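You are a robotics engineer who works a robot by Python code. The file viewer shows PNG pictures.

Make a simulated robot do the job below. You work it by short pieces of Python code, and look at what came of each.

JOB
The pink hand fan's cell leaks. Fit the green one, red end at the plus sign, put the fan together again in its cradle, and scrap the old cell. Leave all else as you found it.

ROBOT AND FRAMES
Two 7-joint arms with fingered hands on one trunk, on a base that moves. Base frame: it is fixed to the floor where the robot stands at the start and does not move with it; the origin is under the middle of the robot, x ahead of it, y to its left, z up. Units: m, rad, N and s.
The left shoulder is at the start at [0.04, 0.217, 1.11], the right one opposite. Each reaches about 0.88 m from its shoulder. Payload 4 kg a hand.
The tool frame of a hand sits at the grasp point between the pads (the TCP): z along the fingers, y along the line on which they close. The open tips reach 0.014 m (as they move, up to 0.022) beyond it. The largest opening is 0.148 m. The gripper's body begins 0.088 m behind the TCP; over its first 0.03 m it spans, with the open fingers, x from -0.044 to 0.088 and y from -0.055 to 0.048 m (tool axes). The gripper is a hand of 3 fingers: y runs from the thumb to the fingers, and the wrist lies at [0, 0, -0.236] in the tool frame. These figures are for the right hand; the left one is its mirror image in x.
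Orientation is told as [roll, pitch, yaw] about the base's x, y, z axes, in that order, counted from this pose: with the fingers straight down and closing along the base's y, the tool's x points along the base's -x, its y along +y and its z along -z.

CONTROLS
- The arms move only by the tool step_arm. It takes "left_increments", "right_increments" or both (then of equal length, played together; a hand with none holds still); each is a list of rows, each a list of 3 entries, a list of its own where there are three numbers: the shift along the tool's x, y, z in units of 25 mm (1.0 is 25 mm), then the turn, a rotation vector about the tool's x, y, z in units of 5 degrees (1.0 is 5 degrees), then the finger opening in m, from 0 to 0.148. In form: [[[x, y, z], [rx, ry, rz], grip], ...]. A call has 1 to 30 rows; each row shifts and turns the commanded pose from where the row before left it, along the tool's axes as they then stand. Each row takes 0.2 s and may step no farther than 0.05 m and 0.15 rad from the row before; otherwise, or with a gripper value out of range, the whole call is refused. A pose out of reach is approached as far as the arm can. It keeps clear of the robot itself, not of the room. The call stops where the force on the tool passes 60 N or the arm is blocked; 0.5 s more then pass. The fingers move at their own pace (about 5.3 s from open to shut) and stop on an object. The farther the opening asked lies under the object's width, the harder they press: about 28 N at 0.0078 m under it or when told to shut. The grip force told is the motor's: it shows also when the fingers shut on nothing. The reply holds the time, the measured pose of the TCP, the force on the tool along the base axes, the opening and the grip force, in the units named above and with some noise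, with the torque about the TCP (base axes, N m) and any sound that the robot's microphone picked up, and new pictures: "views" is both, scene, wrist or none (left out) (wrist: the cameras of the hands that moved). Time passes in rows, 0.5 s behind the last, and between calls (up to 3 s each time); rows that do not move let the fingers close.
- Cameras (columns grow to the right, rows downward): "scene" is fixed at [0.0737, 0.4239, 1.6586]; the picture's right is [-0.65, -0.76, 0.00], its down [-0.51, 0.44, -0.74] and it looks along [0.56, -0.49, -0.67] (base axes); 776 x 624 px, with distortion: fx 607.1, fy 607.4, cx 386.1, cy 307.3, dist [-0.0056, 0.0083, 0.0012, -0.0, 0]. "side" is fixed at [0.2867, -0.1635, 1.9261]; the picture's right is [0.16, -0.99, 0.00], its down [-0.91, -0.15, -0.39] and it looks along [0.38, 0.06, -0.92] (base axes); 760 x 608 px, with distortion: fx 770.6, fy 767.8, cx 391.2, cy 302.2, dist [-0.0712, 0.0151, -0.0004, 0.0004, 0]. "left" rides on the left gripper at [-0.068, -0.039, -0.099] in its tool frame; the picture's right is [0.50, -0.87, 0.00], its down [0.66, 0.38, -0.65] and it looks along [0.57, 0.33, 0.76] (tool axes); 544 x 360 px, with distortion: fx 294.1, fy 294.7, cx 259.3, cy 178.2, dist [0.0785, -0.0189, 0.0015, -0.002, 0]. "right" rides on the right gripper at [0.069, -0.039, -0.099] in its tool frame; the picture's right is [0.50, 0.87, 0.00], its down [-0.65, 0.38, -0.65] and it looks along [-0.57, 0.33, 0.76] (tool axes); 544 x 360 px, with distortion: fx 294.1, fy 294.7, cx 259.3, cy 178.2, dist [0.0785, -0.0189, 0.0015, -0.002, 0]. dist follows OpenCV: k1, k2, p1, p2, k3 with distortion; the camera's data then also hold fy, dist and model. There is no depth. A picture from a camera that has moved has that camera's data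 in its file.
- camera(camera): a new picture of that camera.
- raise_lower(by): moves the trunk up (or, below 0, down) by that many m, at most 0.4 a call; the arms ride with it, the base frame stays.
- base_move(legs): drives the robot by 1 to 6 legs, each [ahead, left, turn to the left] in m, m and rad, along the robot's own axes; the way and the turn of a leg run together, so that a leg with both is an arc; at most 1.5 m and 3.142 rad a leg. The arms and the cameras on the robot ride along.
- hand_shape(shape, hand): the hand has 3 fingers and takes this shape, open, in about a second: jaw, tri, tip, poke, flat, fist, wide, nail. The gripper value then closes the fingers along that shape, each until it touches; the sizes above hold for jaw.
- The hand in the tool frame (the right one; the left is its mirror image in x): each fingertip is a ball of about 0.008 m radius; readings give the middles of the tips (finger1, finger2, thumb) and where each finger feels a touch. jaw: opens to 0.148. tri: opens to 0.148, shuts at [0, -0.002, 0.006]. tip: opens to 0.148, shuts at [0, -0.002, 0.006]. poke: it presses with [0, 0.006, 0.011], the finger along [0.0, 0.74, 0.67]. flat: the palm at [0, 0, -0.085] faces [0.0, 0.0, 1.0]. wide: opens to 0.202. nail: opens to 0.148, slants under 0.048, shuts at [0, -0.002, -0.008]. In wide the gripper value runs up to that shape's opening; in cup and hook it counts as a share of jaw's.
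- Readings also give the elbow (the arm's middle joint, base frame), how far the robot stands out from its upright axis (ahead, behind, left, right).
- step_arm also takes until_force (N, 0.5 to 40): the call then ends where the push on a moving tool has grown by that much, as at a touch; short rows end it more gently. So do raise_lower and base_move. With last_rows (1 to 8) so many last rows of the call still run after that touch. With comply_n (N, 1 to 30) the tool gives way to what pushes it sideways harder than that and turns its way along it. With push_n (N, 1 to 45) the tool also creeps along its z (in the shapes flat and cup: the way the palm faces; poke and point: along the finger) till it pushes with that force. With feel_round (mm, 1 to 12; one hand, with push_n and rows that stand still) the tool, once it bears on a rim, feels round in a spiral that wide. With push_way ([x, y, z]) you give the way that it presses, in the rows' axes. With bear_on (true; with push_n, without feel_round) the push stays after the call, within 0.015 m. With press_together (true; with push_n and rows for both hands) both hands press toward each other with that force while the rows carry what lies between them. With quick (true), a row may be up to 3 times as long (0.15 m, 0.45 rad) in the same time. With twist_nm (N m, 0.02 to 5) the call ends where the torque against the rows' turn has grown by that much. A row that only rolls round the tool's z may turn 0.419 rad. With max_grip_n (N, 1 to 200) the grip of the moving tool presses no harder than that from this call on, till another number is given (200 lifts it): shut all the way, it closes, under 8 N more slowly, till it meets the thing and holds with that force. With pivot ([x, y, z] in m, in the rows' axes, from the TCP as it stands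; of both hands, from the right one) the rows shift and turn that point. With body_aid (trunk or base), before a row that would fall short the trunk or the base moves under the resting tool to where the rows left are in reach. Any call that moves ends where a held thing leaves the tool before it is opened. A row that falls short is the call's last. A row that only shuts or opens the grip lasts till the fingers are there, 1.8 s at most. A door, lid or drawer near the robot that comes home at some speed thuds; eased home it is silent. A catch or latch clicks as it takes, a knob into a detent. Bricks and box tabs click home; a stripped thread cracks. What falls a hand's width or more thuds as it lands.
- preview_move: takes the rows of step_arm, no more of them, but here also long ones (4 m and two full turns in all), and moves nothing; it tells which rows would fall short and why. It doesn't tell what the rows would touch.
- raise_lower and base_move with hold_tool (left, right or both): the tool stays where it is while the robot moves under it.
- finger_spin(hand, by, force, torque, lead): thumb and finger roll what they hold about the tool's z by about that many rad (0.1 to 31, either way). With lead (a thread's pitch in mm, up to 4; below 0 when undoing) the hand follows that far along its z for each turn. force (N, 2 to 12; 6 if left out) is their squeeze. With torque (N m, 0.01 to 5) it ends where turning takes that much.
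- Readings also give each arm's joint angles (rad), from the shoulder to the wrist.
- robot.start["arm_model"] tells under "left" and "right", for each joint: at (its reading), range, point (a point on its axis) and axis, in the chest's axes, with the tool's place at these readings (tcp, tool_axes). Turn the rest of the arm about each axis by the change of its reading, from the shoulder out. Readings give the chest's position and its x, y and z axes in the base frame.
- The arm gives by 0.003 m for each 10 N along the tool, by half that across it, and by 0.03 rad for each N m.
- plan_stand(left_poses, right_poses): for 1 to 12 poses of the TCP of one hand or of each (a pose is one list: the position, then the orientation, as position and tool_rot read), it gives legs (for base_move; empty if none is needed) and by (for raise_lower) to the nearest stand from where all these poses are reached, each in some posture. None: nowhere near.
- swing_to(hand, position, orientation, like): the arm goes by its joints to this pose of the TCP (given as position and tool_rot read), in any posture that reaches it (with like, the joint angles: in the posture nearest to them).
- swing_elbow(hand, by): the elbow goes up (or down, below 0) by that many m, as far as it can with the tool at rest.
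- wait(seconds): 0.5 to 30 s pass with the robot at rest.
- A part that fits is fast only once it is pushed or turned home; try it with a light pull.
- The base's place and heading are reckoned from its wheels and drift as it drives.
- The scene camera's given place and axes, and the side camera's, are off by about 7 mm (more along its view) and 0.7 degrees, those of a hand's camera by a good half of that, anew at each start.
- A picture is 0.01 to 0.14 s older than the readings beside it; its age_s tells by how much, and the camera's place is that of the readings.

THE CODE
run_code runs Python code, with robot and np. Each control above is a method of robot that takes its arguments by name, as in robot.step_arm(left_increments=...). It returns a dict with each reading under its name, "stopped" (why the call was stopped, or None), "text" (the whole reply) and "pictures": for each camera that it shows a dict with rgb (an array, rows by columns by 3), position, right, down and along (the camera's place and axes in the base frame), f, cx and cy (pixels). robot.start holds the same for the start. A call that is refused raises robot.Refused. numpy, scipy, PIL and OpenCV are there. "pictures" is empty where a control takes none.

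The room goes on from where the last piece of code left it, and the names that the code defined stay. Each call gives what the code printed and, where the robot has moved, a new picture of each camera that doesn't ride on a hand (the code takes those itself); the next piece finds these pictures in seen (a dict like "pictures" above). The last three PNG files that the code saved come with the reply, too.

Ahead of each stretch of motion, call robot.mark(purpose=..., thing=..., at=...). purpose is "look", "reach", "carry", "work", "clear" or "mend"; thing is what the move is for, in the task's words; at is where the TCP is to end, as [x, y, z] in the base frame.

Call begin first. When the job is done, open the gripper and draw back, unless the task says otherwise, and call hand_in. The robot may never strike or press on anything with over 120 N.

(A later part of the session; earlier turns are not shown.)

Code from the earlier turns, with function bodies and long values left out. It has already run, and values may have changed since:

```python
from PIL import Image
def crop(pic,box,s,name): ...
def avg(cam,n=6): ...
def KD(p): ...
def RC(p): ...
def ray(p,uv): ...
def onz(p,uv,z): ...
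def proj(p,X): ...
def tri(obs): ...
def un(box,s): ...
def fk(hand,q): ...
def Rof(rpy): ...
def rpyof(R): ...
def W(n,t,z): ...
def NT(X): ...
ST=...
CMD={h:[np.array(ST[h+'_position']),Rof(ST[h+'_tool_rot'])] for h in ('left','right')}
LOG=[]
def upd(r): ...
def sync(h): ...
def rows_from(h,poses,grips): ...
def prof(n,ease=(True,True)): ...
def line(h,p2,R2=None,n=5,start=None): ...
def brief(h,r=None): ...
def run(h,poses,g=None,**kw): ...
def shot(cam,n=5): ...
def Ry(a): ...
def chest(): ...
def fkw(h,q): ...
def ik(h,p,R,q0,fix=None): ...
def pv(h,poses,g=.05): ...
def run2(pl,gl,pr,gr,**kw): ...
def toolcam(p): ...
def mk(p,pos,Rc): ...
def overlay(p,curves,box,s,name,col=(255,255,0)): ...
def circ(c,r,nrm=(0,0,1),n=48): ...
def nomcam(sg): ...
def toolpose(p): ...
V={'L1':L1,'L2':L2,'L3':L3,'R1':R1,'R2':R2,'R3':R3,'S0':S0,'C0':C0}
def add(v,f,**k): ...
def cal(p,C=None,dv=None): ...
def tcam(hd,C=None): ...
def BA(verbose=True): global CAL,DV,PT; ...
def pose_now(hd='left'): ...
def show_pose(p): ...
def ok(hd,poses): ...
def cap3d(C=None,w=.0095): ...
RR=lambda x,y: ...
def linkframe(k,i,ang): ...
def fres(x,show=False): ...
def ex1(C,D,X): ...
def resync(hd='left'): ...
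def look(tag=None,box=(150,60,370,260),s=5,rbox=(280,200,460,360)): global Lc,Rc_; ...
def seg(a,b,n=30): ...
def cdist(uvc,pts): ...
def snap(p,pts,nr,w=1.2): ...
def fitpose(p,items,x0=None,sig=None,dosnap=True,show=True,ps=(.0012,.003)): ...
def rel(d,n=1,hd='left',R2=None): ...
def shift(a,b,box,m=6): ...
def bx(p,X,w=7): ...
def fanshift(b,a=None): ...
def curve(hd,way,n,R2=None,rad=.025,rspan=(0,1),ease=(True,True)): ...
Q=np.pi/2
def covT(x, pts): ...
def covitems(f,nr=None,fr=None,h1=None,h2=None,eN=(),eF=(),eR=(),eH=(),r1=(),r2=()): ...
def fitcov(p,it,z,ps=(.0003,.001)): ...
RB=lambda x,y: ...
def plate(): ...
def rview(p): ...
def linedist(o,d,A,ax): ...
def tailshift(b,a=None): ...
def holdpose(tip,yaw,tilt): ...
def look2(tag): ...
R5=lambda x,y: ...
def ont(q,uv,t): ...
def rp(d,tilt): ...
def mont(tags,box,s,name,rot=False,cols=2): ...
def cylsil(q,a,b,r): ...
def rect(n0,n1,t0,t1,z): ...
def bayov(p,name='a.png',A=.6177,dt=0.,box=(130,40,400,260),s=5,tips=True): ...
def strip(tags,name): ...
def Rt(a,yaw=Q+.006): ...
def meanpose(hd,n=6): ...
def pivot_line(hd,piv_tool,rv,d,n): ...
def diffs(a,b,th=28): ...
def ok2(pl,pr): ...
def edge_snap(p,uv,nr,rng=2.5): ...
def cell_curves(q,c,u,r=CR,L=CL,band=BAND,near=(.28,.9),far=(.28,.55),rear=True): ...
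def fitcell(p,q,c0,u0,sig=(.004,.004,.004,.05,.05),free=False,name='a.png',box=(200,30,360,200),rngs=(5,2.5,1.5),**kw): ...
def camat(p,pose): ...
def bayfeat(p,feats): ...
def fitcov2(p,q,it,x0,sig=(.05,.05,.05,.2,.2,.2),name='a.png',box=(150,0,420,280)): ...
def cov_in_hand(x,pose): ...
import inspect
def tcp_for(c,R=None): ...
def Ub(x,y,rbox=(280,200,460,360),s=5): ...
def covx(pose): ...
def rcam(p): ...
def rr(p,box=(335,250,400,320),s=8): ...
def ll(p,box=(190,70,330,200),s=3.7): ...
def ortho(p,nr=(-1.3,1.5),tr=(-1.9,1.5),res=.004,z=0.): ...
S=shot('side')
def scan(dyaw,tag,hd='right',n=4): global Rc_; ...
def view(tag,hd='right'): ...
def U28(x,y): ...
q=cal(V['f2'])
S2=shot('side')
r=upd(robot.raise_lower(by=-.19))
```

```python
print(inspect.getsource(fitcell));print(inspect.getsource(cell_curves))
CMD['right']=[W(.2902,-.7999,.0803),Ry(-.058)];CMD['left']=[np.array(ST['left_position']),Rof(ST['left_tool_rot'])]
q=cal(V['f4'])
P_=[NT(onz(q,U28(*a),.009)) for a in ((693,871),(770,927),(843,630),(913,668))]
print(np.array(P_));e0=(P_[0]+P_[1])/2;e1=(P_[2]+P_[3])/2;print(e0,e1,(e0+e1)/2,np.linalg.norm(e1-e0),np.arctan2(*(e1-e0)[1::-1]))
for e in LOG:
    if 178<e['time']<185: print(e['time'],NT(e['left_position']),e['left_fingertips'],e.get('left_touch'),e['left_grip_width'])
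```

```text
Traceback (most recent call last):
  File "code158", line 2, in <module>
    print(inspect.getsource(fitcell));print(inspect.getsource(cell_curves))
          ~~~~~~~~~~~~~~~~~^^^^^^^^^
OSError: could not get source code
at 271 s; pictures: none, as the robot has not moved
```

```python
CMD['right']=[W(.2902,-.7999,.0803),Ry(-.058)];CMD['left']=[np.array(ST['left_position']),Rof(ST['left_tool_rot'])]
q=cal(V['f4'])
P_=[NT(onz(q,U28(*a),.009)) for a in ((693,871),(770,927),(843,630),(913,668))]
print(np.array(P_));e0=(P_[0]+P_[1])/2;e1=(P_[2]+P_[3])/2;print(e0,e1,(e0+e1)/2,np.linalg.norm(e1-e0),np.arctan2(*(e1-e0)[1::-1]))
show_pose(V['f4'])
for e in LOG:
    if 178<e['time']<185: print(e['time'],NT(e['left_position']),e['left_fingertips'],e.get('left_touch'),e['left_grip_width'])
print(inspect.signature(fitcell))
```

```text
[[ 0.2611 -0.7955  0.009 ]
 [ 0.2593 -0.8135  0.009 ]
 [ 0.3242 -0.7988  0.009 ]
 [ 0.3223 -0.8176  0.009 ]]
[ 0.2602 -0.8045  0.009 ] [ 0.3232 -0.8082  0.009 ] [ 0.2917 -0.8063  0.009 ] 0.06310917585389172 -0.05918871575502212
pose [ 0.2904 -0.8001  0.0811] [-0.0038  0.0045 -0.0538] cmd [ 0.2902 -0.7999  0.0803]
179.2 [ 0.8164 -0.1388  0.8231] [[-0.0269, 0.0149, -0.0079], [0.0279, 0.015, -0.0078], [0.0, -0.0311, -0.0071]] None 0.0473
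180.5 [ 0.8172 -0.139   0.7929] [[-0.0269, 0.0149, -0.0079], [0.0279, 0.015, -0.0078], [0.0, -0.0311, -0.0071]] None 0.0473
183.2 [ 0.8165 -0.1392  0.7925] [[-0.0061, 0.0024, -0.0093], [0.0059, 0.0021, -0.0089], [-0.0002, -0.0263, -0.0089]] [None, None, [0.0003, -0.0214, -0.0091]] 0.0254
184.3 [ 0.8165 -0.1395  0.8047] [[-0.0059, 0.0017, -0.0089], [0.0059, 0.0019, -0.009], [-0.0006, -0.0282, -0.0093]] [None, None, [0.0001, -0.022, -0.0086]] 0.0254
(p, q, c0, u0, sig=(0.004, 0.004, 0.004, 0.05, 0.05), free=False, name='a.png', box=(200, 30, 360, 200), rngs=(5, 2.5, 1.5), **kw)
at 271 s; pictures: none, as the robot has not moved
```

```python
R0=Ry(-.06)
robot.mark(purpose='mend',thing='old cell',at=list(W(.2922,-.7985,.001)))
ps=line('right',W(.2920,-.7985,.022),R0,5)
r=run('right',ok('right',ps))
print(ST['right_joint angles'])
view('f5');crop(V['f5'],(150,50,400,270),5,'b.png');Image.open('b.png').rotate(180).save('b.png');show_pose(V['f5'])
print(robot.preview_move(right_increments=rows_from('right',line('right',W(.292,-.7985,-.006),R0,8),[.046]*8))['text'])
```

```text
right t 272.8 ntz [ 0.2914 -0.7998  0.0223] cmd [ 0.292  -0.7985  0.022 ] rot [-0.001, 0.003, -0.242] F [ 0.   0.  -0.5] M [-0.01 -0.    0.01] w 0.0477 gf 0.2 stop None
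    {"right joints allow a turn about the tool's z of": [3.665, 0.0]}
[0.374, 0.003, 2.347, 0.918, 2.506, 0.808, -0.632]
pose [ 0.2906 -0.7986  0.0236] [-0.0014  0.0051 -0.0523] cmd [ 0.292  -0.7985  0.022 ]
every row is in reach
right fingertips at the last pose, as now bent (base frame): [[0.116, -0.818, 0.002], [0.168, -0.83, 0.002], [0.131, -0.869, 0.002]]
at 273 s; pictures: scene, side, a.png, b.png
```

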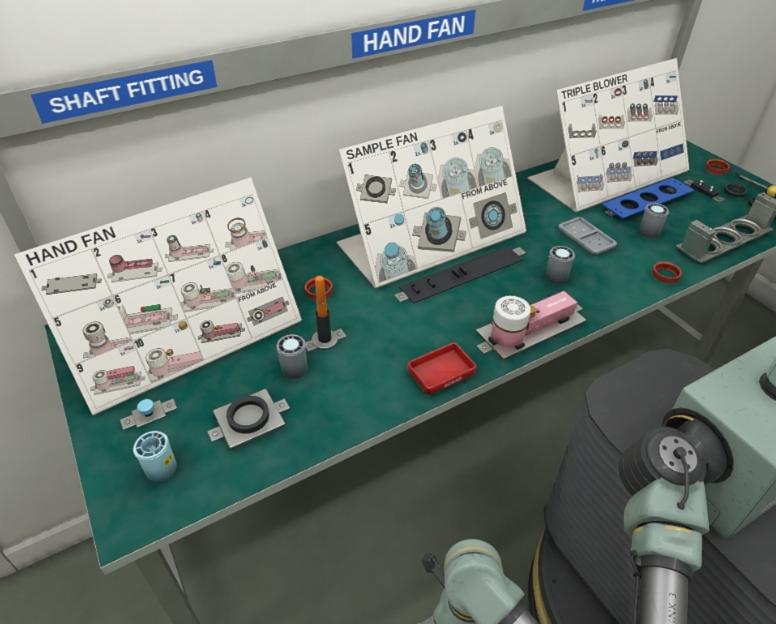

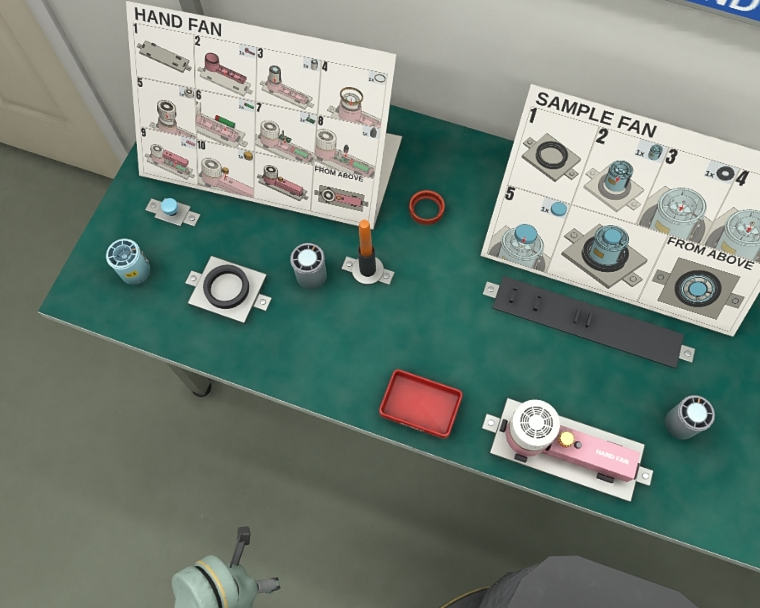

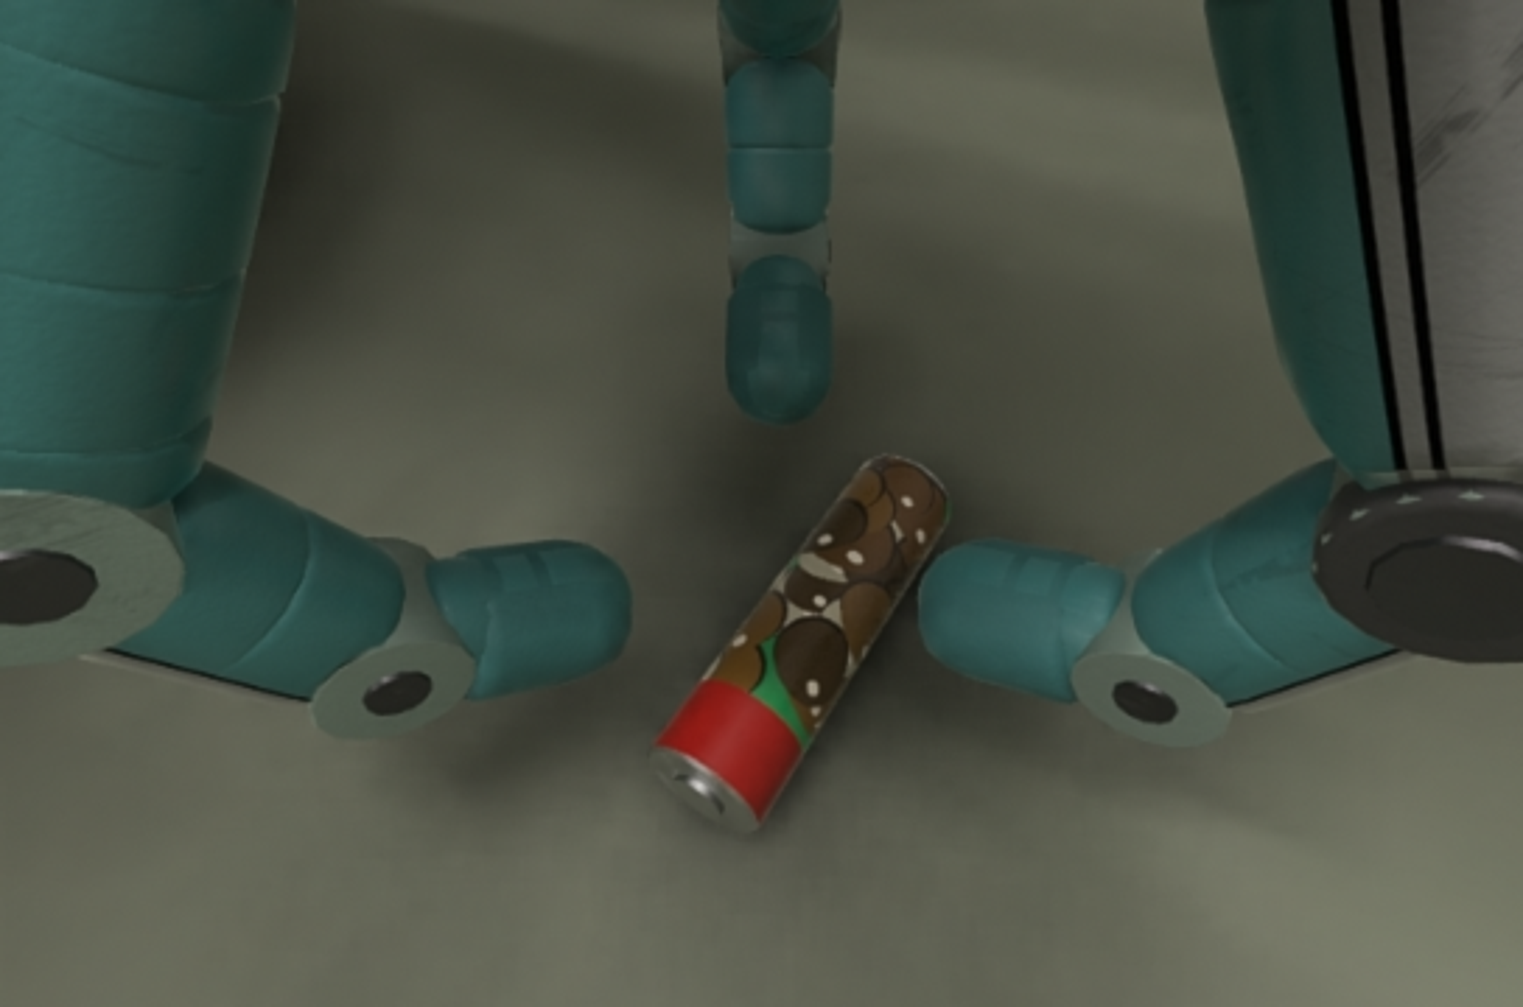

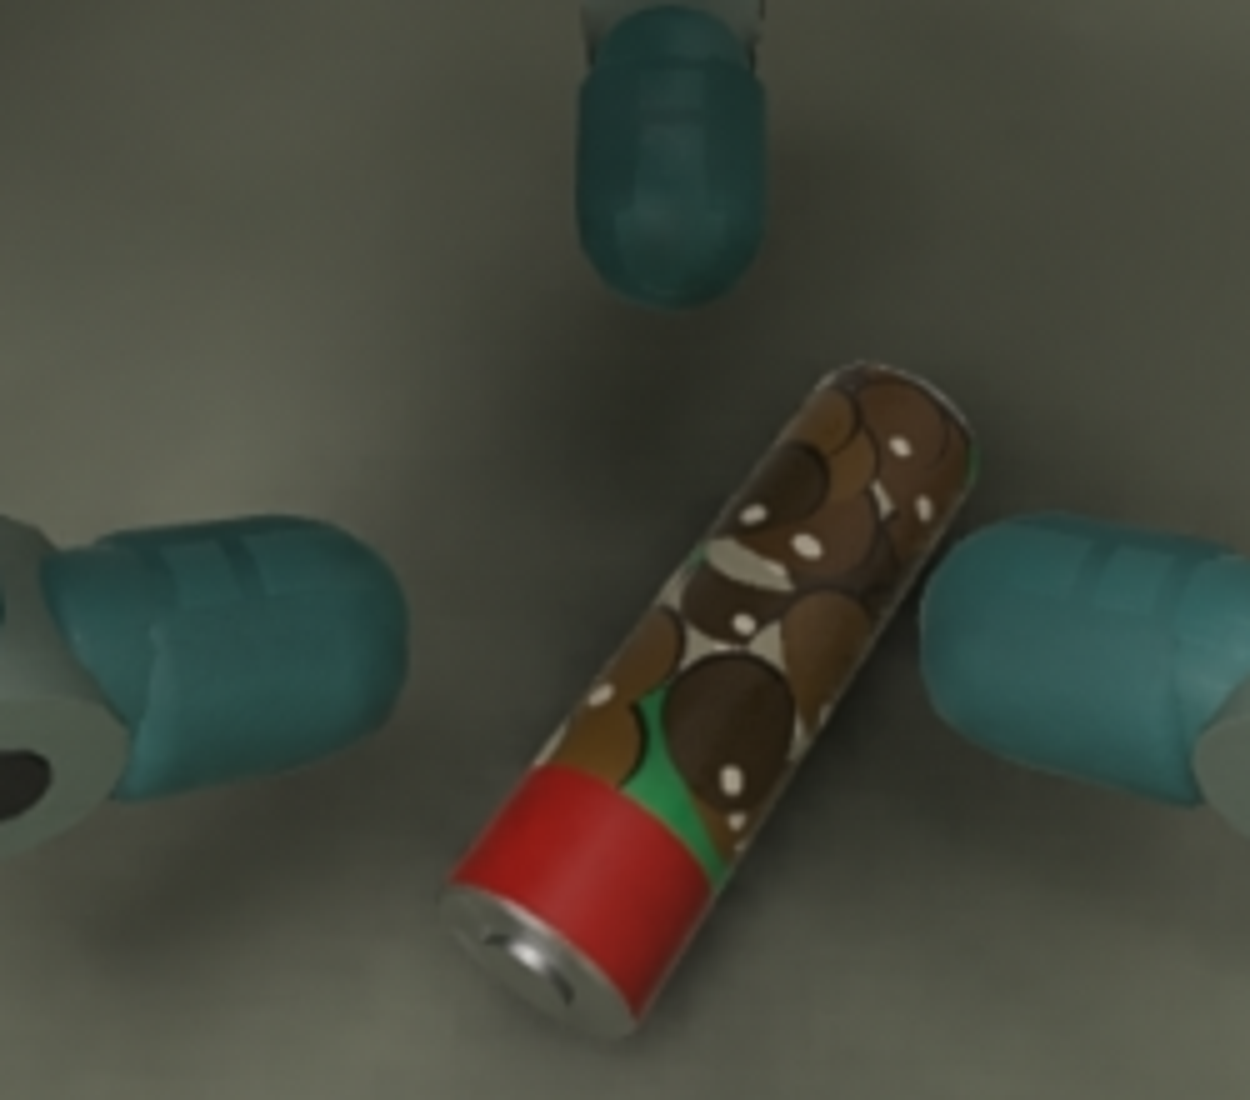

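```python
q=camat(V['f5'],CMD['right'])
P_=[NT(onz(q,U28(*a),.009)) for a in ((651,753),(757,828),(867,461),(952,513))]
e0=(P_[0]+P_[1])/2;e1=(P_[2]+P_[3])/2;cc=(e0+e1)/2;print(np.array(P_),cc,np.linalg.norm(e1-e0),np.arctan2(*(e1-e0)[1::-1]))
tg=np.array([cc[0]+.0005,cc[1]+.0075]);print(tg)
assert np.abs(tg-[.292,-.7985]).max()<.004
ps=[(W(*tg,z_),R0) for z_ in (.018,.013,.008,.005,.003,.0015,0,-.001,-.002,-.003,-.004)]
r=run('right',ps,until_force=2)
view('f6');show_pose(V['f6']);print(ST['right_fingertips'])
```

```text
[[ 0.2604 -0.7944  0.009 ]
 [ 0.258  -0.8126  0.009 ]
 [ 0.3264 -0.799   0.009 ]
 [ 0.3214 -0.8174  0.009 ]] [ 0.2916 -0.8059  0.009 ] 0.0648696503212835 -0.07283623039716287
[ 0.2921 -0.7984]
right t 275.0 ntz [ 0.2916 -0.7998  0.0001] cmd [ 0.2921 -0.7984 -0.004 ] rot [-0.001, 0.002, -0.242] F [-0.3  1.   0.5] M [ 0.   -0.01  0.01] w 0.0476 gf 0.0 stop stopped in row 9 (right hand): the force on the tool changed by as much as was asked; the commanded pose now lies on the row's line, as far along as the tool got
    {"right joints allow a turn about the tool's z of": [3.665, -2.967], 'stopped in row 9 (right hand)': "the force on the tool changed by as much as was asked; the commanded pose now lies on the row's line, as far along as the tool got"}
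pose [ 0.2913 -0.799   0.0002] [-0.0034  0.0041 -0.0541] cmd [ 0.2921 -0.7984 -0.004 ]
[[0.0262, 0.0152, -0.0086], [-0.0269, 0.0159, -0.0083], [-0.0012, -0.0314, -0.0079]]
at 275 s; pictures: scene, side, a.png, b.png
```

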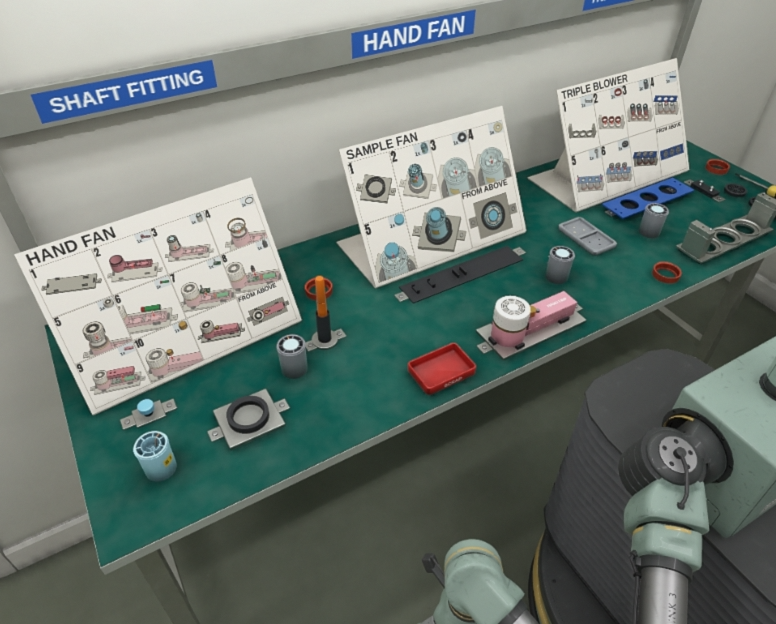

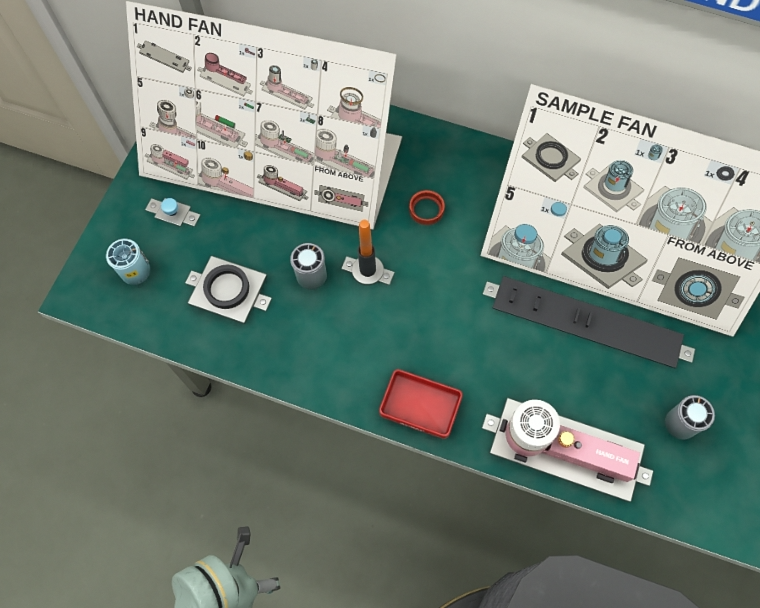

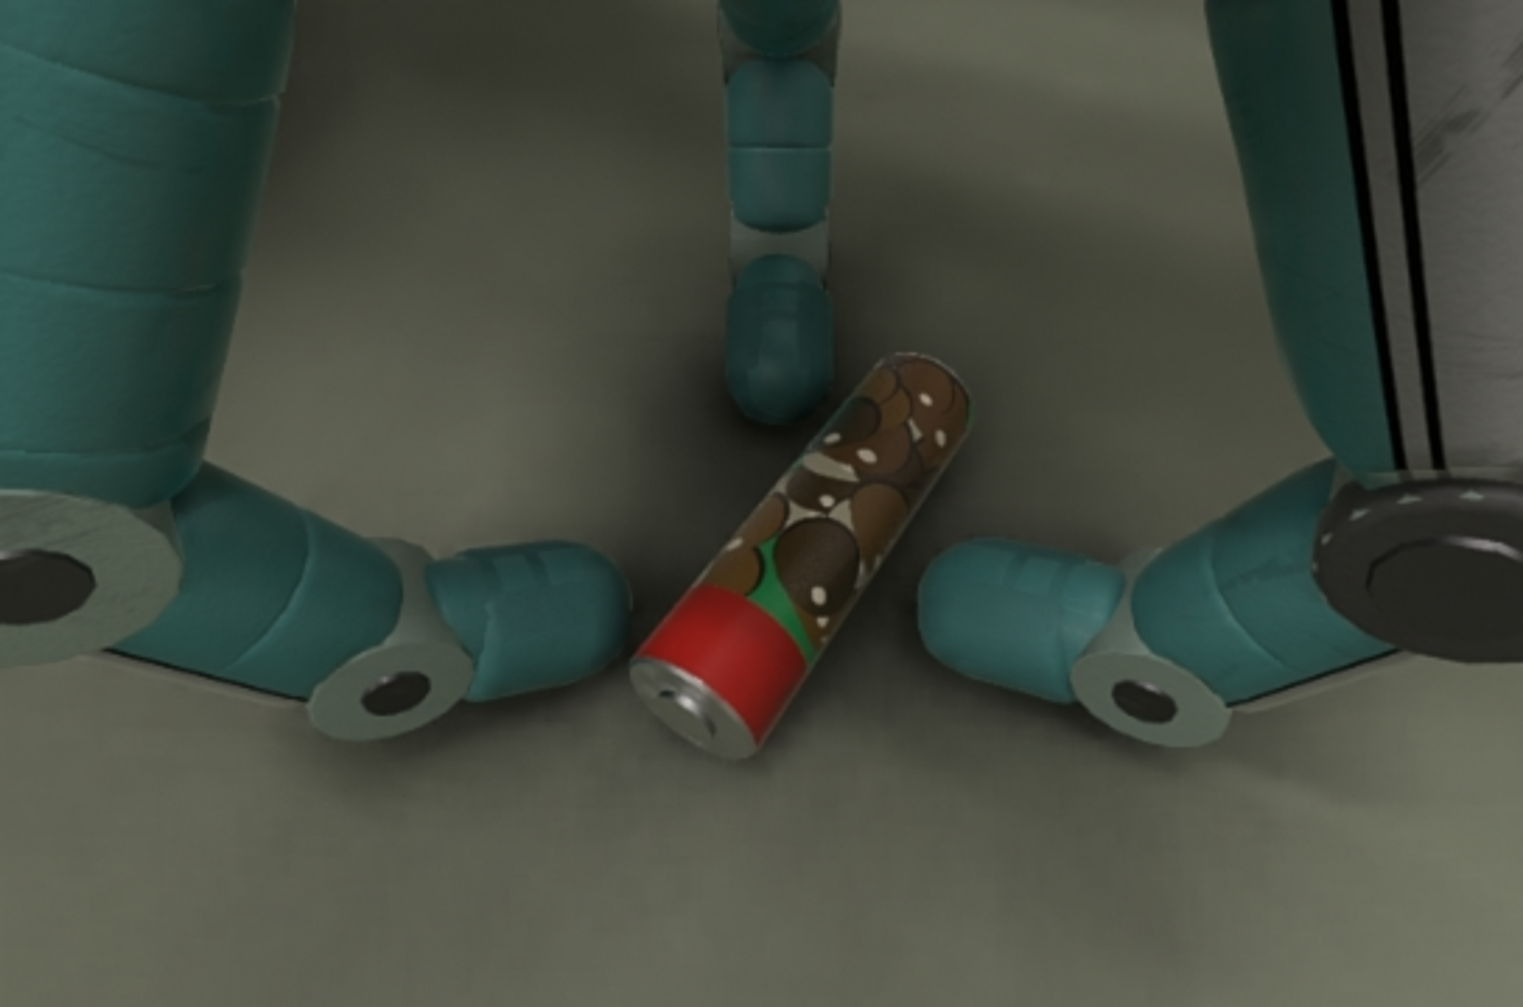

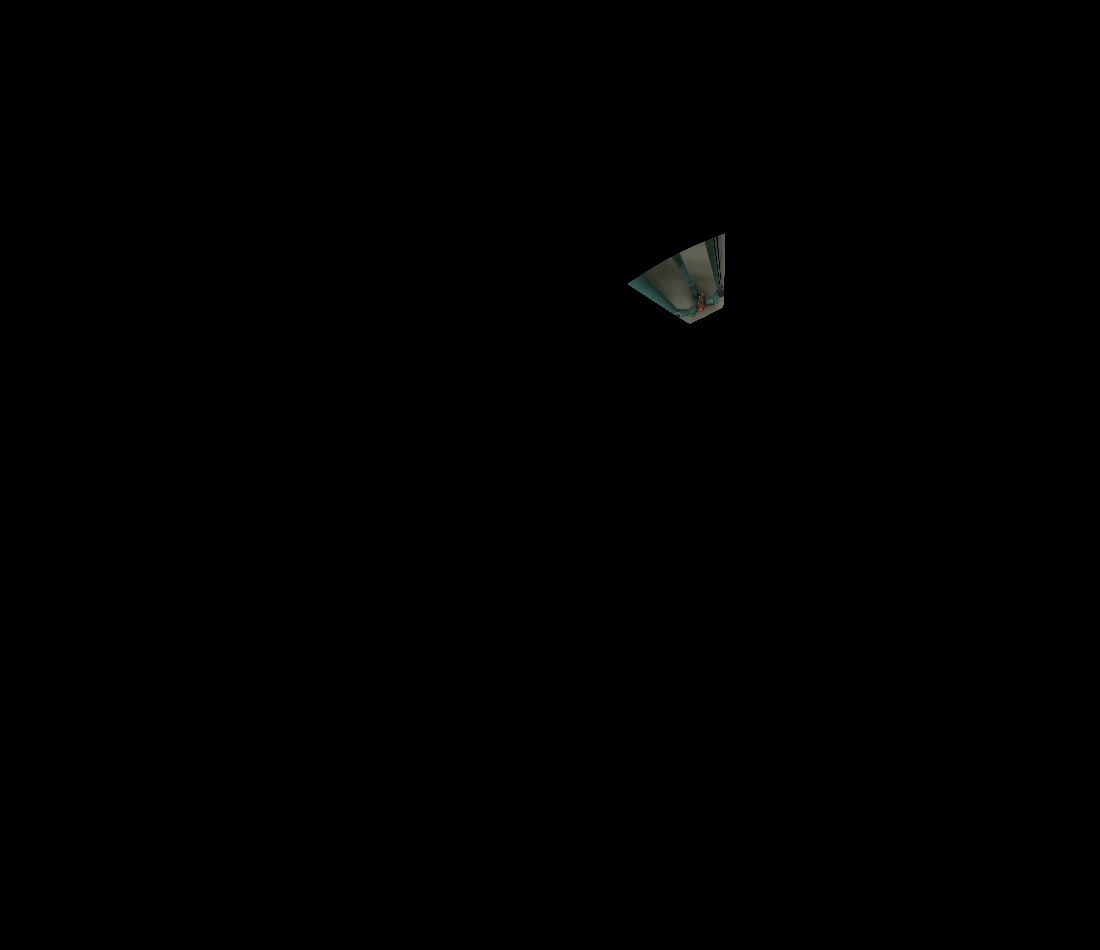

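```python
CMD['right']=[W(.2915,-.7993,0.0),R0]
ps=[(W(.2915,-.7990,.0004),R0)]*5
r=run('right',ps,[.046,.018,.018,.018,.018],max_grip_n=7)
view('f7');print(ST['right_fingertips'])
```

```text
right t 277.0 ntz [ 0.2917 -0.7967  0.0011] cmd [ 0.2915 -0.799   0.0004] rot [-0.001, 0.002, -0.242] F [ 0.7 -0.2 -1.2] M [ 0.01 -0.01 -0.01] w 0.0227 gf 6.8 stop None
    {'left_mean force': [-0.07, -0.07, 0.03], 'right_mean force': [0.06, -0.22, -0.03], 'right_touch': [[0.0125, 0.0028, -0.0099], [-0.0145, 0.0024, -0.0099], [-0.0004, -0.0144, -0.0097]], "right joints allow a turn about the tool's z of": [3.665, -2.967]}
[[0.0126, 0.0103, -0.0104], [-0.0141, 0.0097, -0.0103], [0.0, -0.0203, -0.0092]]
at 277 s; pictures: scene, side, a.png, b.png
```

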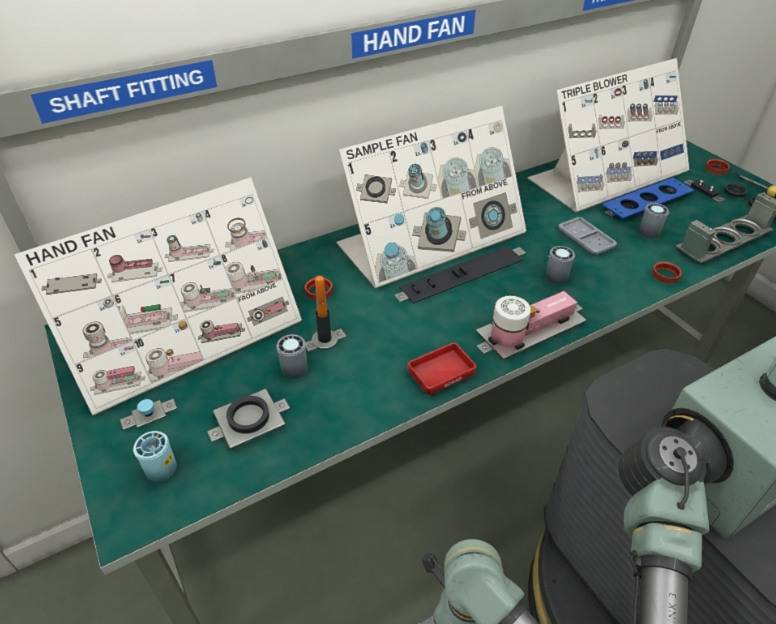

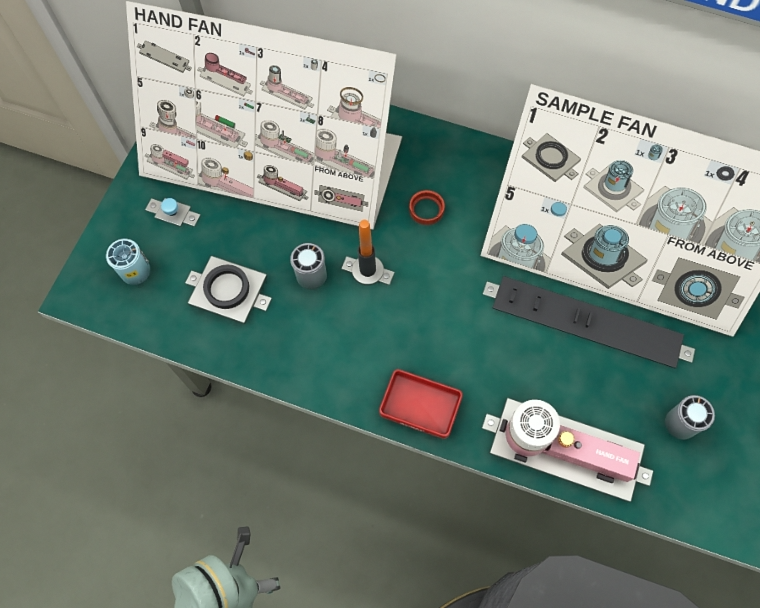

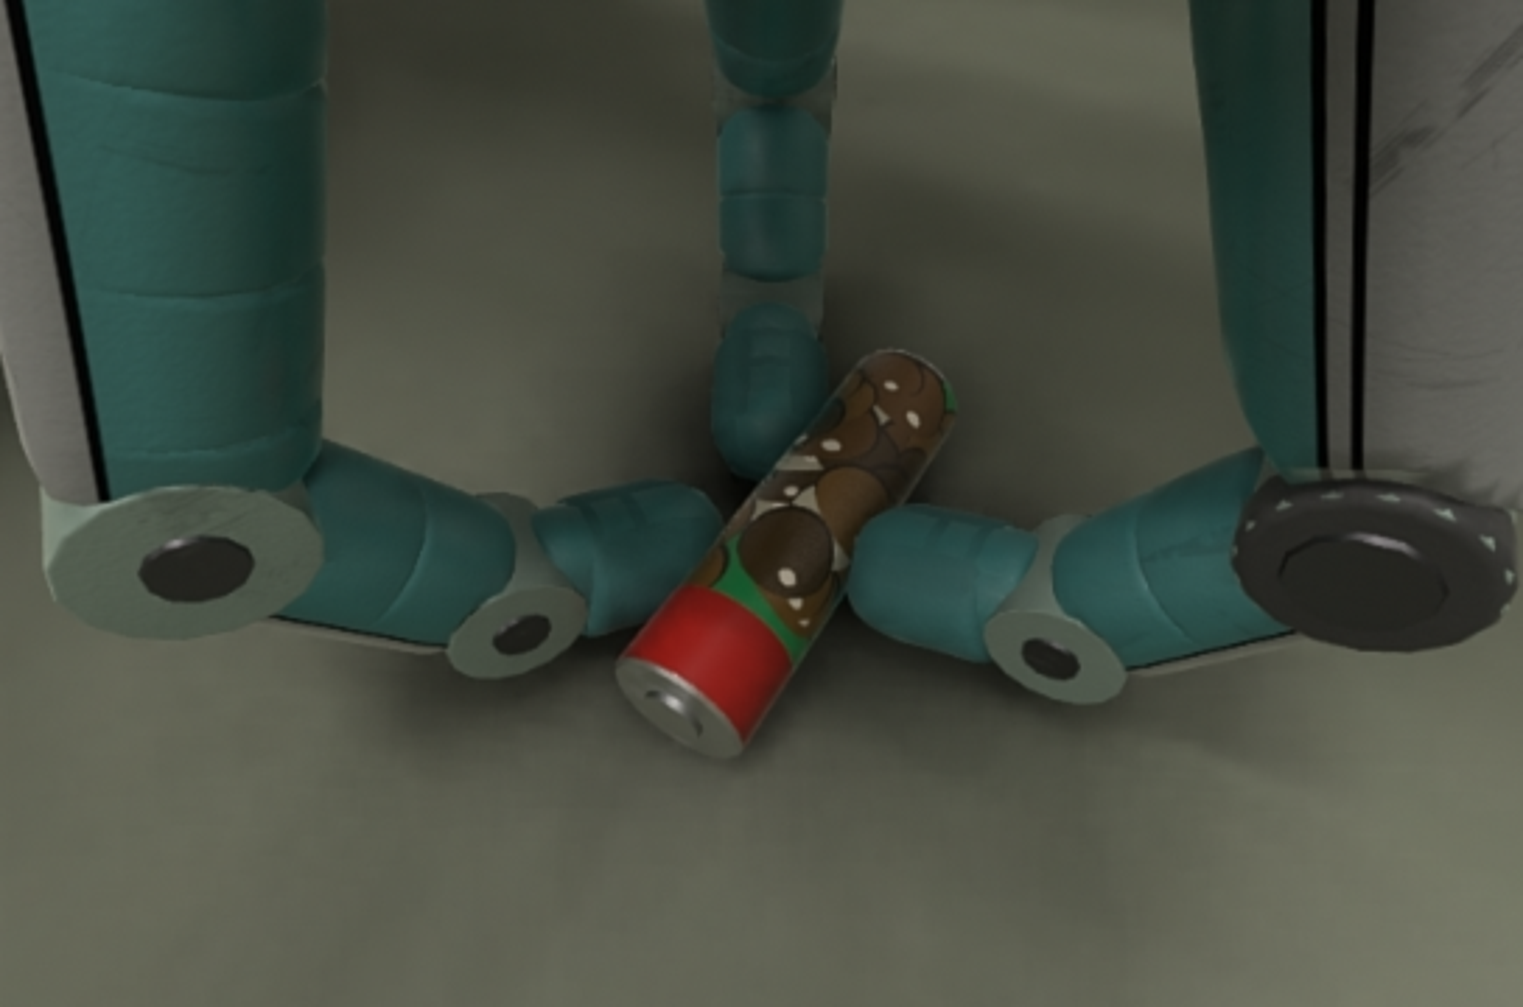

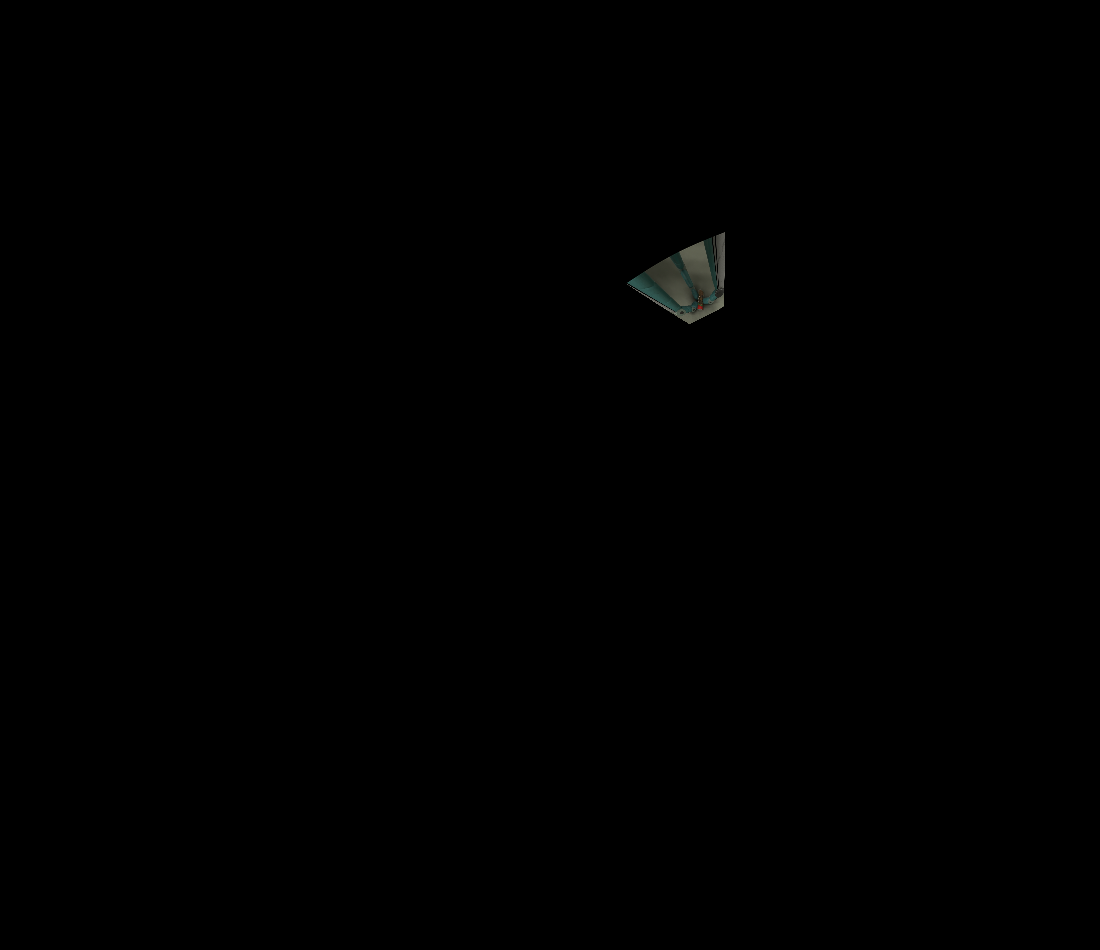

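```python
robot.mark(purpose='carry',thing='old cell',at=list(W(.611,-.042,.79)))
r=run('right',line('right',W(.2915,-.805,.08),R0,8))
if not r['stopped'] and r['right_grip_width']>.019 and all(t_ is not None for t_ in r.get('right_touch',[None])):
    r=upd(robot.raise_lower(by=.275))
    print(r['stopped'],NT(r['right_position']),r['right_tool_rot'],r['right_joint angles'],NT(r['right_elbow']),r['trunk travel left (down, up)'],r.get('heard'),r.get('right_touch'),r['right_grip_width'],r['right_grasp_force'],[l for l in r['text'].split('\n') if 'reach' in l])
V['f8']=shot('right');crop(V['f8'],(0,0,544,360),2.8,'a.png');Image.open('a.png').rotate(180).save('a.png')
S=shot('side');Sc=shot('scene')
crop(S,(370,360,475,445),10,'b.png');crop(Sc,(395,335,490,405),11,'c.png')
```

```text
right t 279.6 ntz [ 0.2932 -0.8034  0.0789] cmd [ 0.2915 -0.805   0.08  ] rot [-0.001, 0.002, -0.242] F [-0.4  0.1 -0.6] M [-0.05  0.    0.02] w 0.0233 gf 6.9 stop None
    {'right_touch': [[0.013, 0.0027, -0.0101], [-0.0137, 0.0033, -0.0101], [0.0006, -0.014, -0.0086]], "right joints allow a turn about the tool's z of": [4.014, 0.0]}
None [ 0.2924 -0.8036  0.3536] [-0.001, 0.002, -0.242] [0.546, -0.024, 2.461, 1.304, 2.45, 1.042, -0.909] [ 0.41   -0.6416  0.7884] [-0.281, 0.225] None [[0.0124, 0.0029, -0.0102], [-0.0133, 0.003, -0.0098], [0.0, -0.014, -0.0092]] 0.0233 6.9 []
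at 284 s; pictures: scene, side, a.png, b.png, c.png
```

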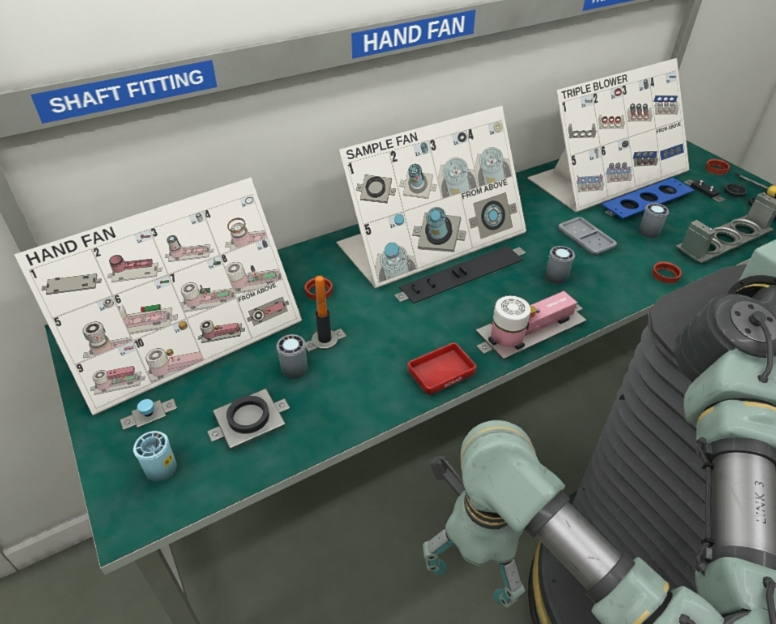

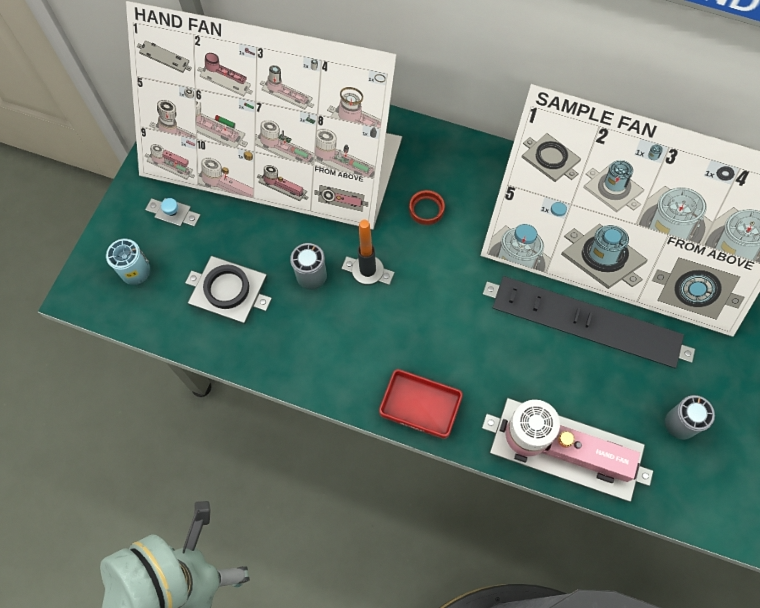

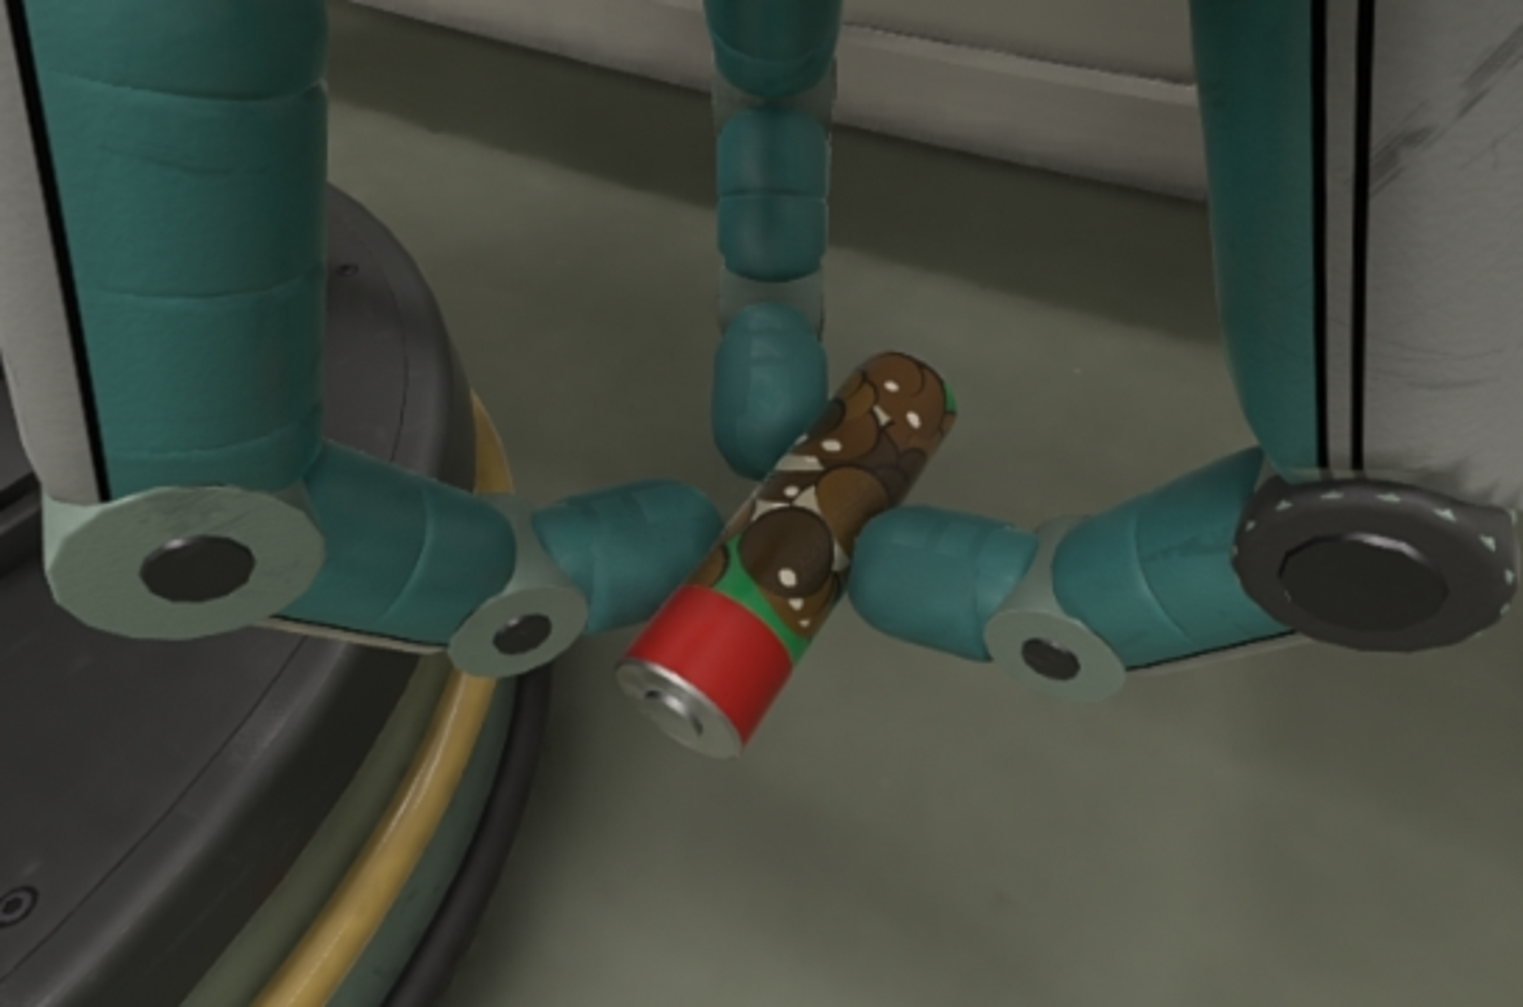

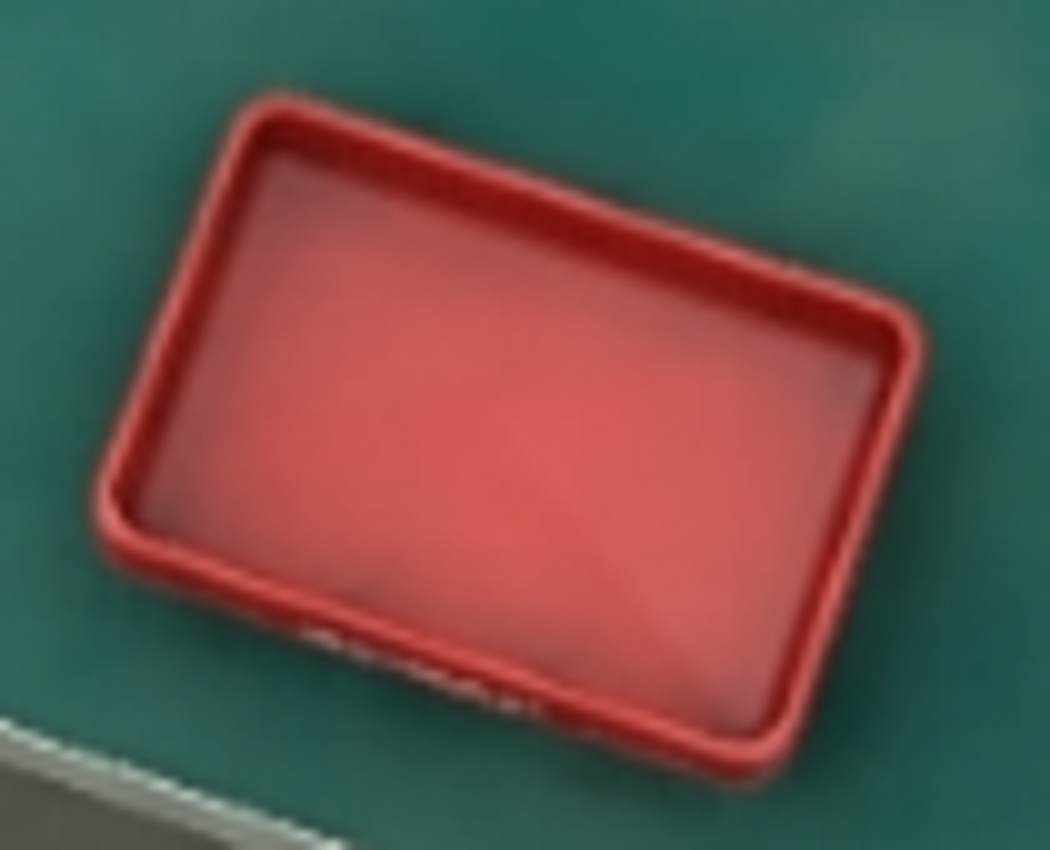

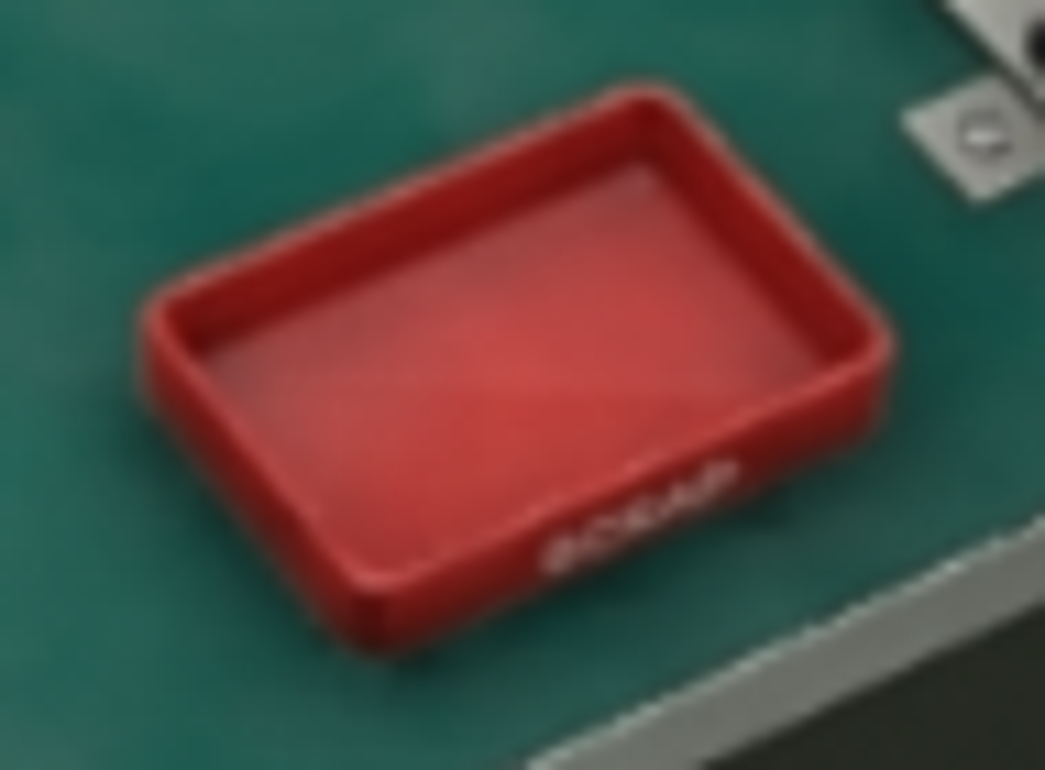

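```python
fs=un((370,360),10);fc=un((395,335),11);qs_,qc_=cal(S),cal(Sc)
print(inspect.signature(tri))
def tri2(qa,a,qb,b):
    (o1,d1),(o2,d2)=ray(qa,a),ray(qb,b);s_=np.linalg.lstsq(np.c_[d1,-d2],o2-o1,rcond=None)[0];A,B=o1+s_[0]*d1,o2+s_[1]*d2
    return NT((A+B)/2),np.linalg.norm(A-B).round(4)
for a,b in (((258,88),(138,310)),((928,315),(655,74)),((776,766),(900,345)),((92,532),(374,592))): print(tri2(qs_,fs(*a),qc_,fc(*b)))
print('floor',tri2(qs_,fs(268,148),qc_,fc(200,360)),tri2(qs_,fs(882,362),qc_,fc(645,158)))
r=upd(robot.base_move(legs=[[-.12,.435,0]]))
print(r['stopped'],NT(list(r['robot x, y, heading'][:2])+[0]),r['robot x, y, heading'],NT(r['right_position']),r['right_tool_rot'],r['stands out'],r.get('heard'),r.get('right_touch'))
CMD['right']=[np.array(ST['right_position']),Rof([0,0,ST['right_tool_rot'][2]-.004])];CMD['left']=[np.array(ST['left_position']),Rof(ST['left_tool_rot'])]
for yaw in (Q,-Q):
    pr=curve('right',[W(.34,-.47,.60),W(.43,-.38,.94),W(.61,-.05,.93)],30,Ry(yaw),rad=.12,rspan=(.35,1))
    print(yaw,robot.preview_move(right_increments=rows_from('right',pr,[.018]*len(pr)))['text'].split('\n')[0],max(np.linalg.norm(pr[i+1][0]-pr[i][0]) for i in range(29)))
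```

```text
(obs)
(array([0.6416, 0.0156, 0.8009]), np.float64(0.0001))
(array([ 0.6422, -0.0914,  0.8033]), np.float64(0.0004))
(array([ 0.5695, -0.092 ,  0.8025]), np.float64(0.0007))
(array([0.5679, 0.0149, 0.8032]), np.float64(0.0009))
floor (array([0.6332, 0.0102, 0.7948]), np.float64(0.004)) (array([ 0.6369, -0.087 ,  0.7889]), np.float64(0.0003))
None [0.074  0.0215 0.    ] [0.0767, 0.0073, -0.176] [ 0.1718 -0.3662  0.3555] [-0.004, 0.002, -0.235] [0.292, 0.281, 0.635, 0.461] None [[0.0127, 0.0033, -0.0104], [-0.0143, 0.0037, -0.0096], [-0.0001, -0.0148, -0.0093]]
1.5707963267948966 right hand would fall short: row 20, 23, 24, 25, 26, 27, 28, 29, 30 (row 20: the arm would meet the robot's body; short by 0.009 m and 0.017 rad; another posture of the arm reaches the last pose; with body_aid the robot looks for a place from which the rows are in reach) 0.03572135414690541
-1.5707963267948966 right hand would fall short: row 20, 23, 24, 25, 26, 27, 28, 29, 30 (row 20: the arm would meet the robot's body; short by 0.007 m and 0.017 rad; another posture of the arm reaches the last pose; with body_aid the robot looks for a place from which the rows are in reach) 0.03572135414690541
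at 287 s; pictures: scene, side
```

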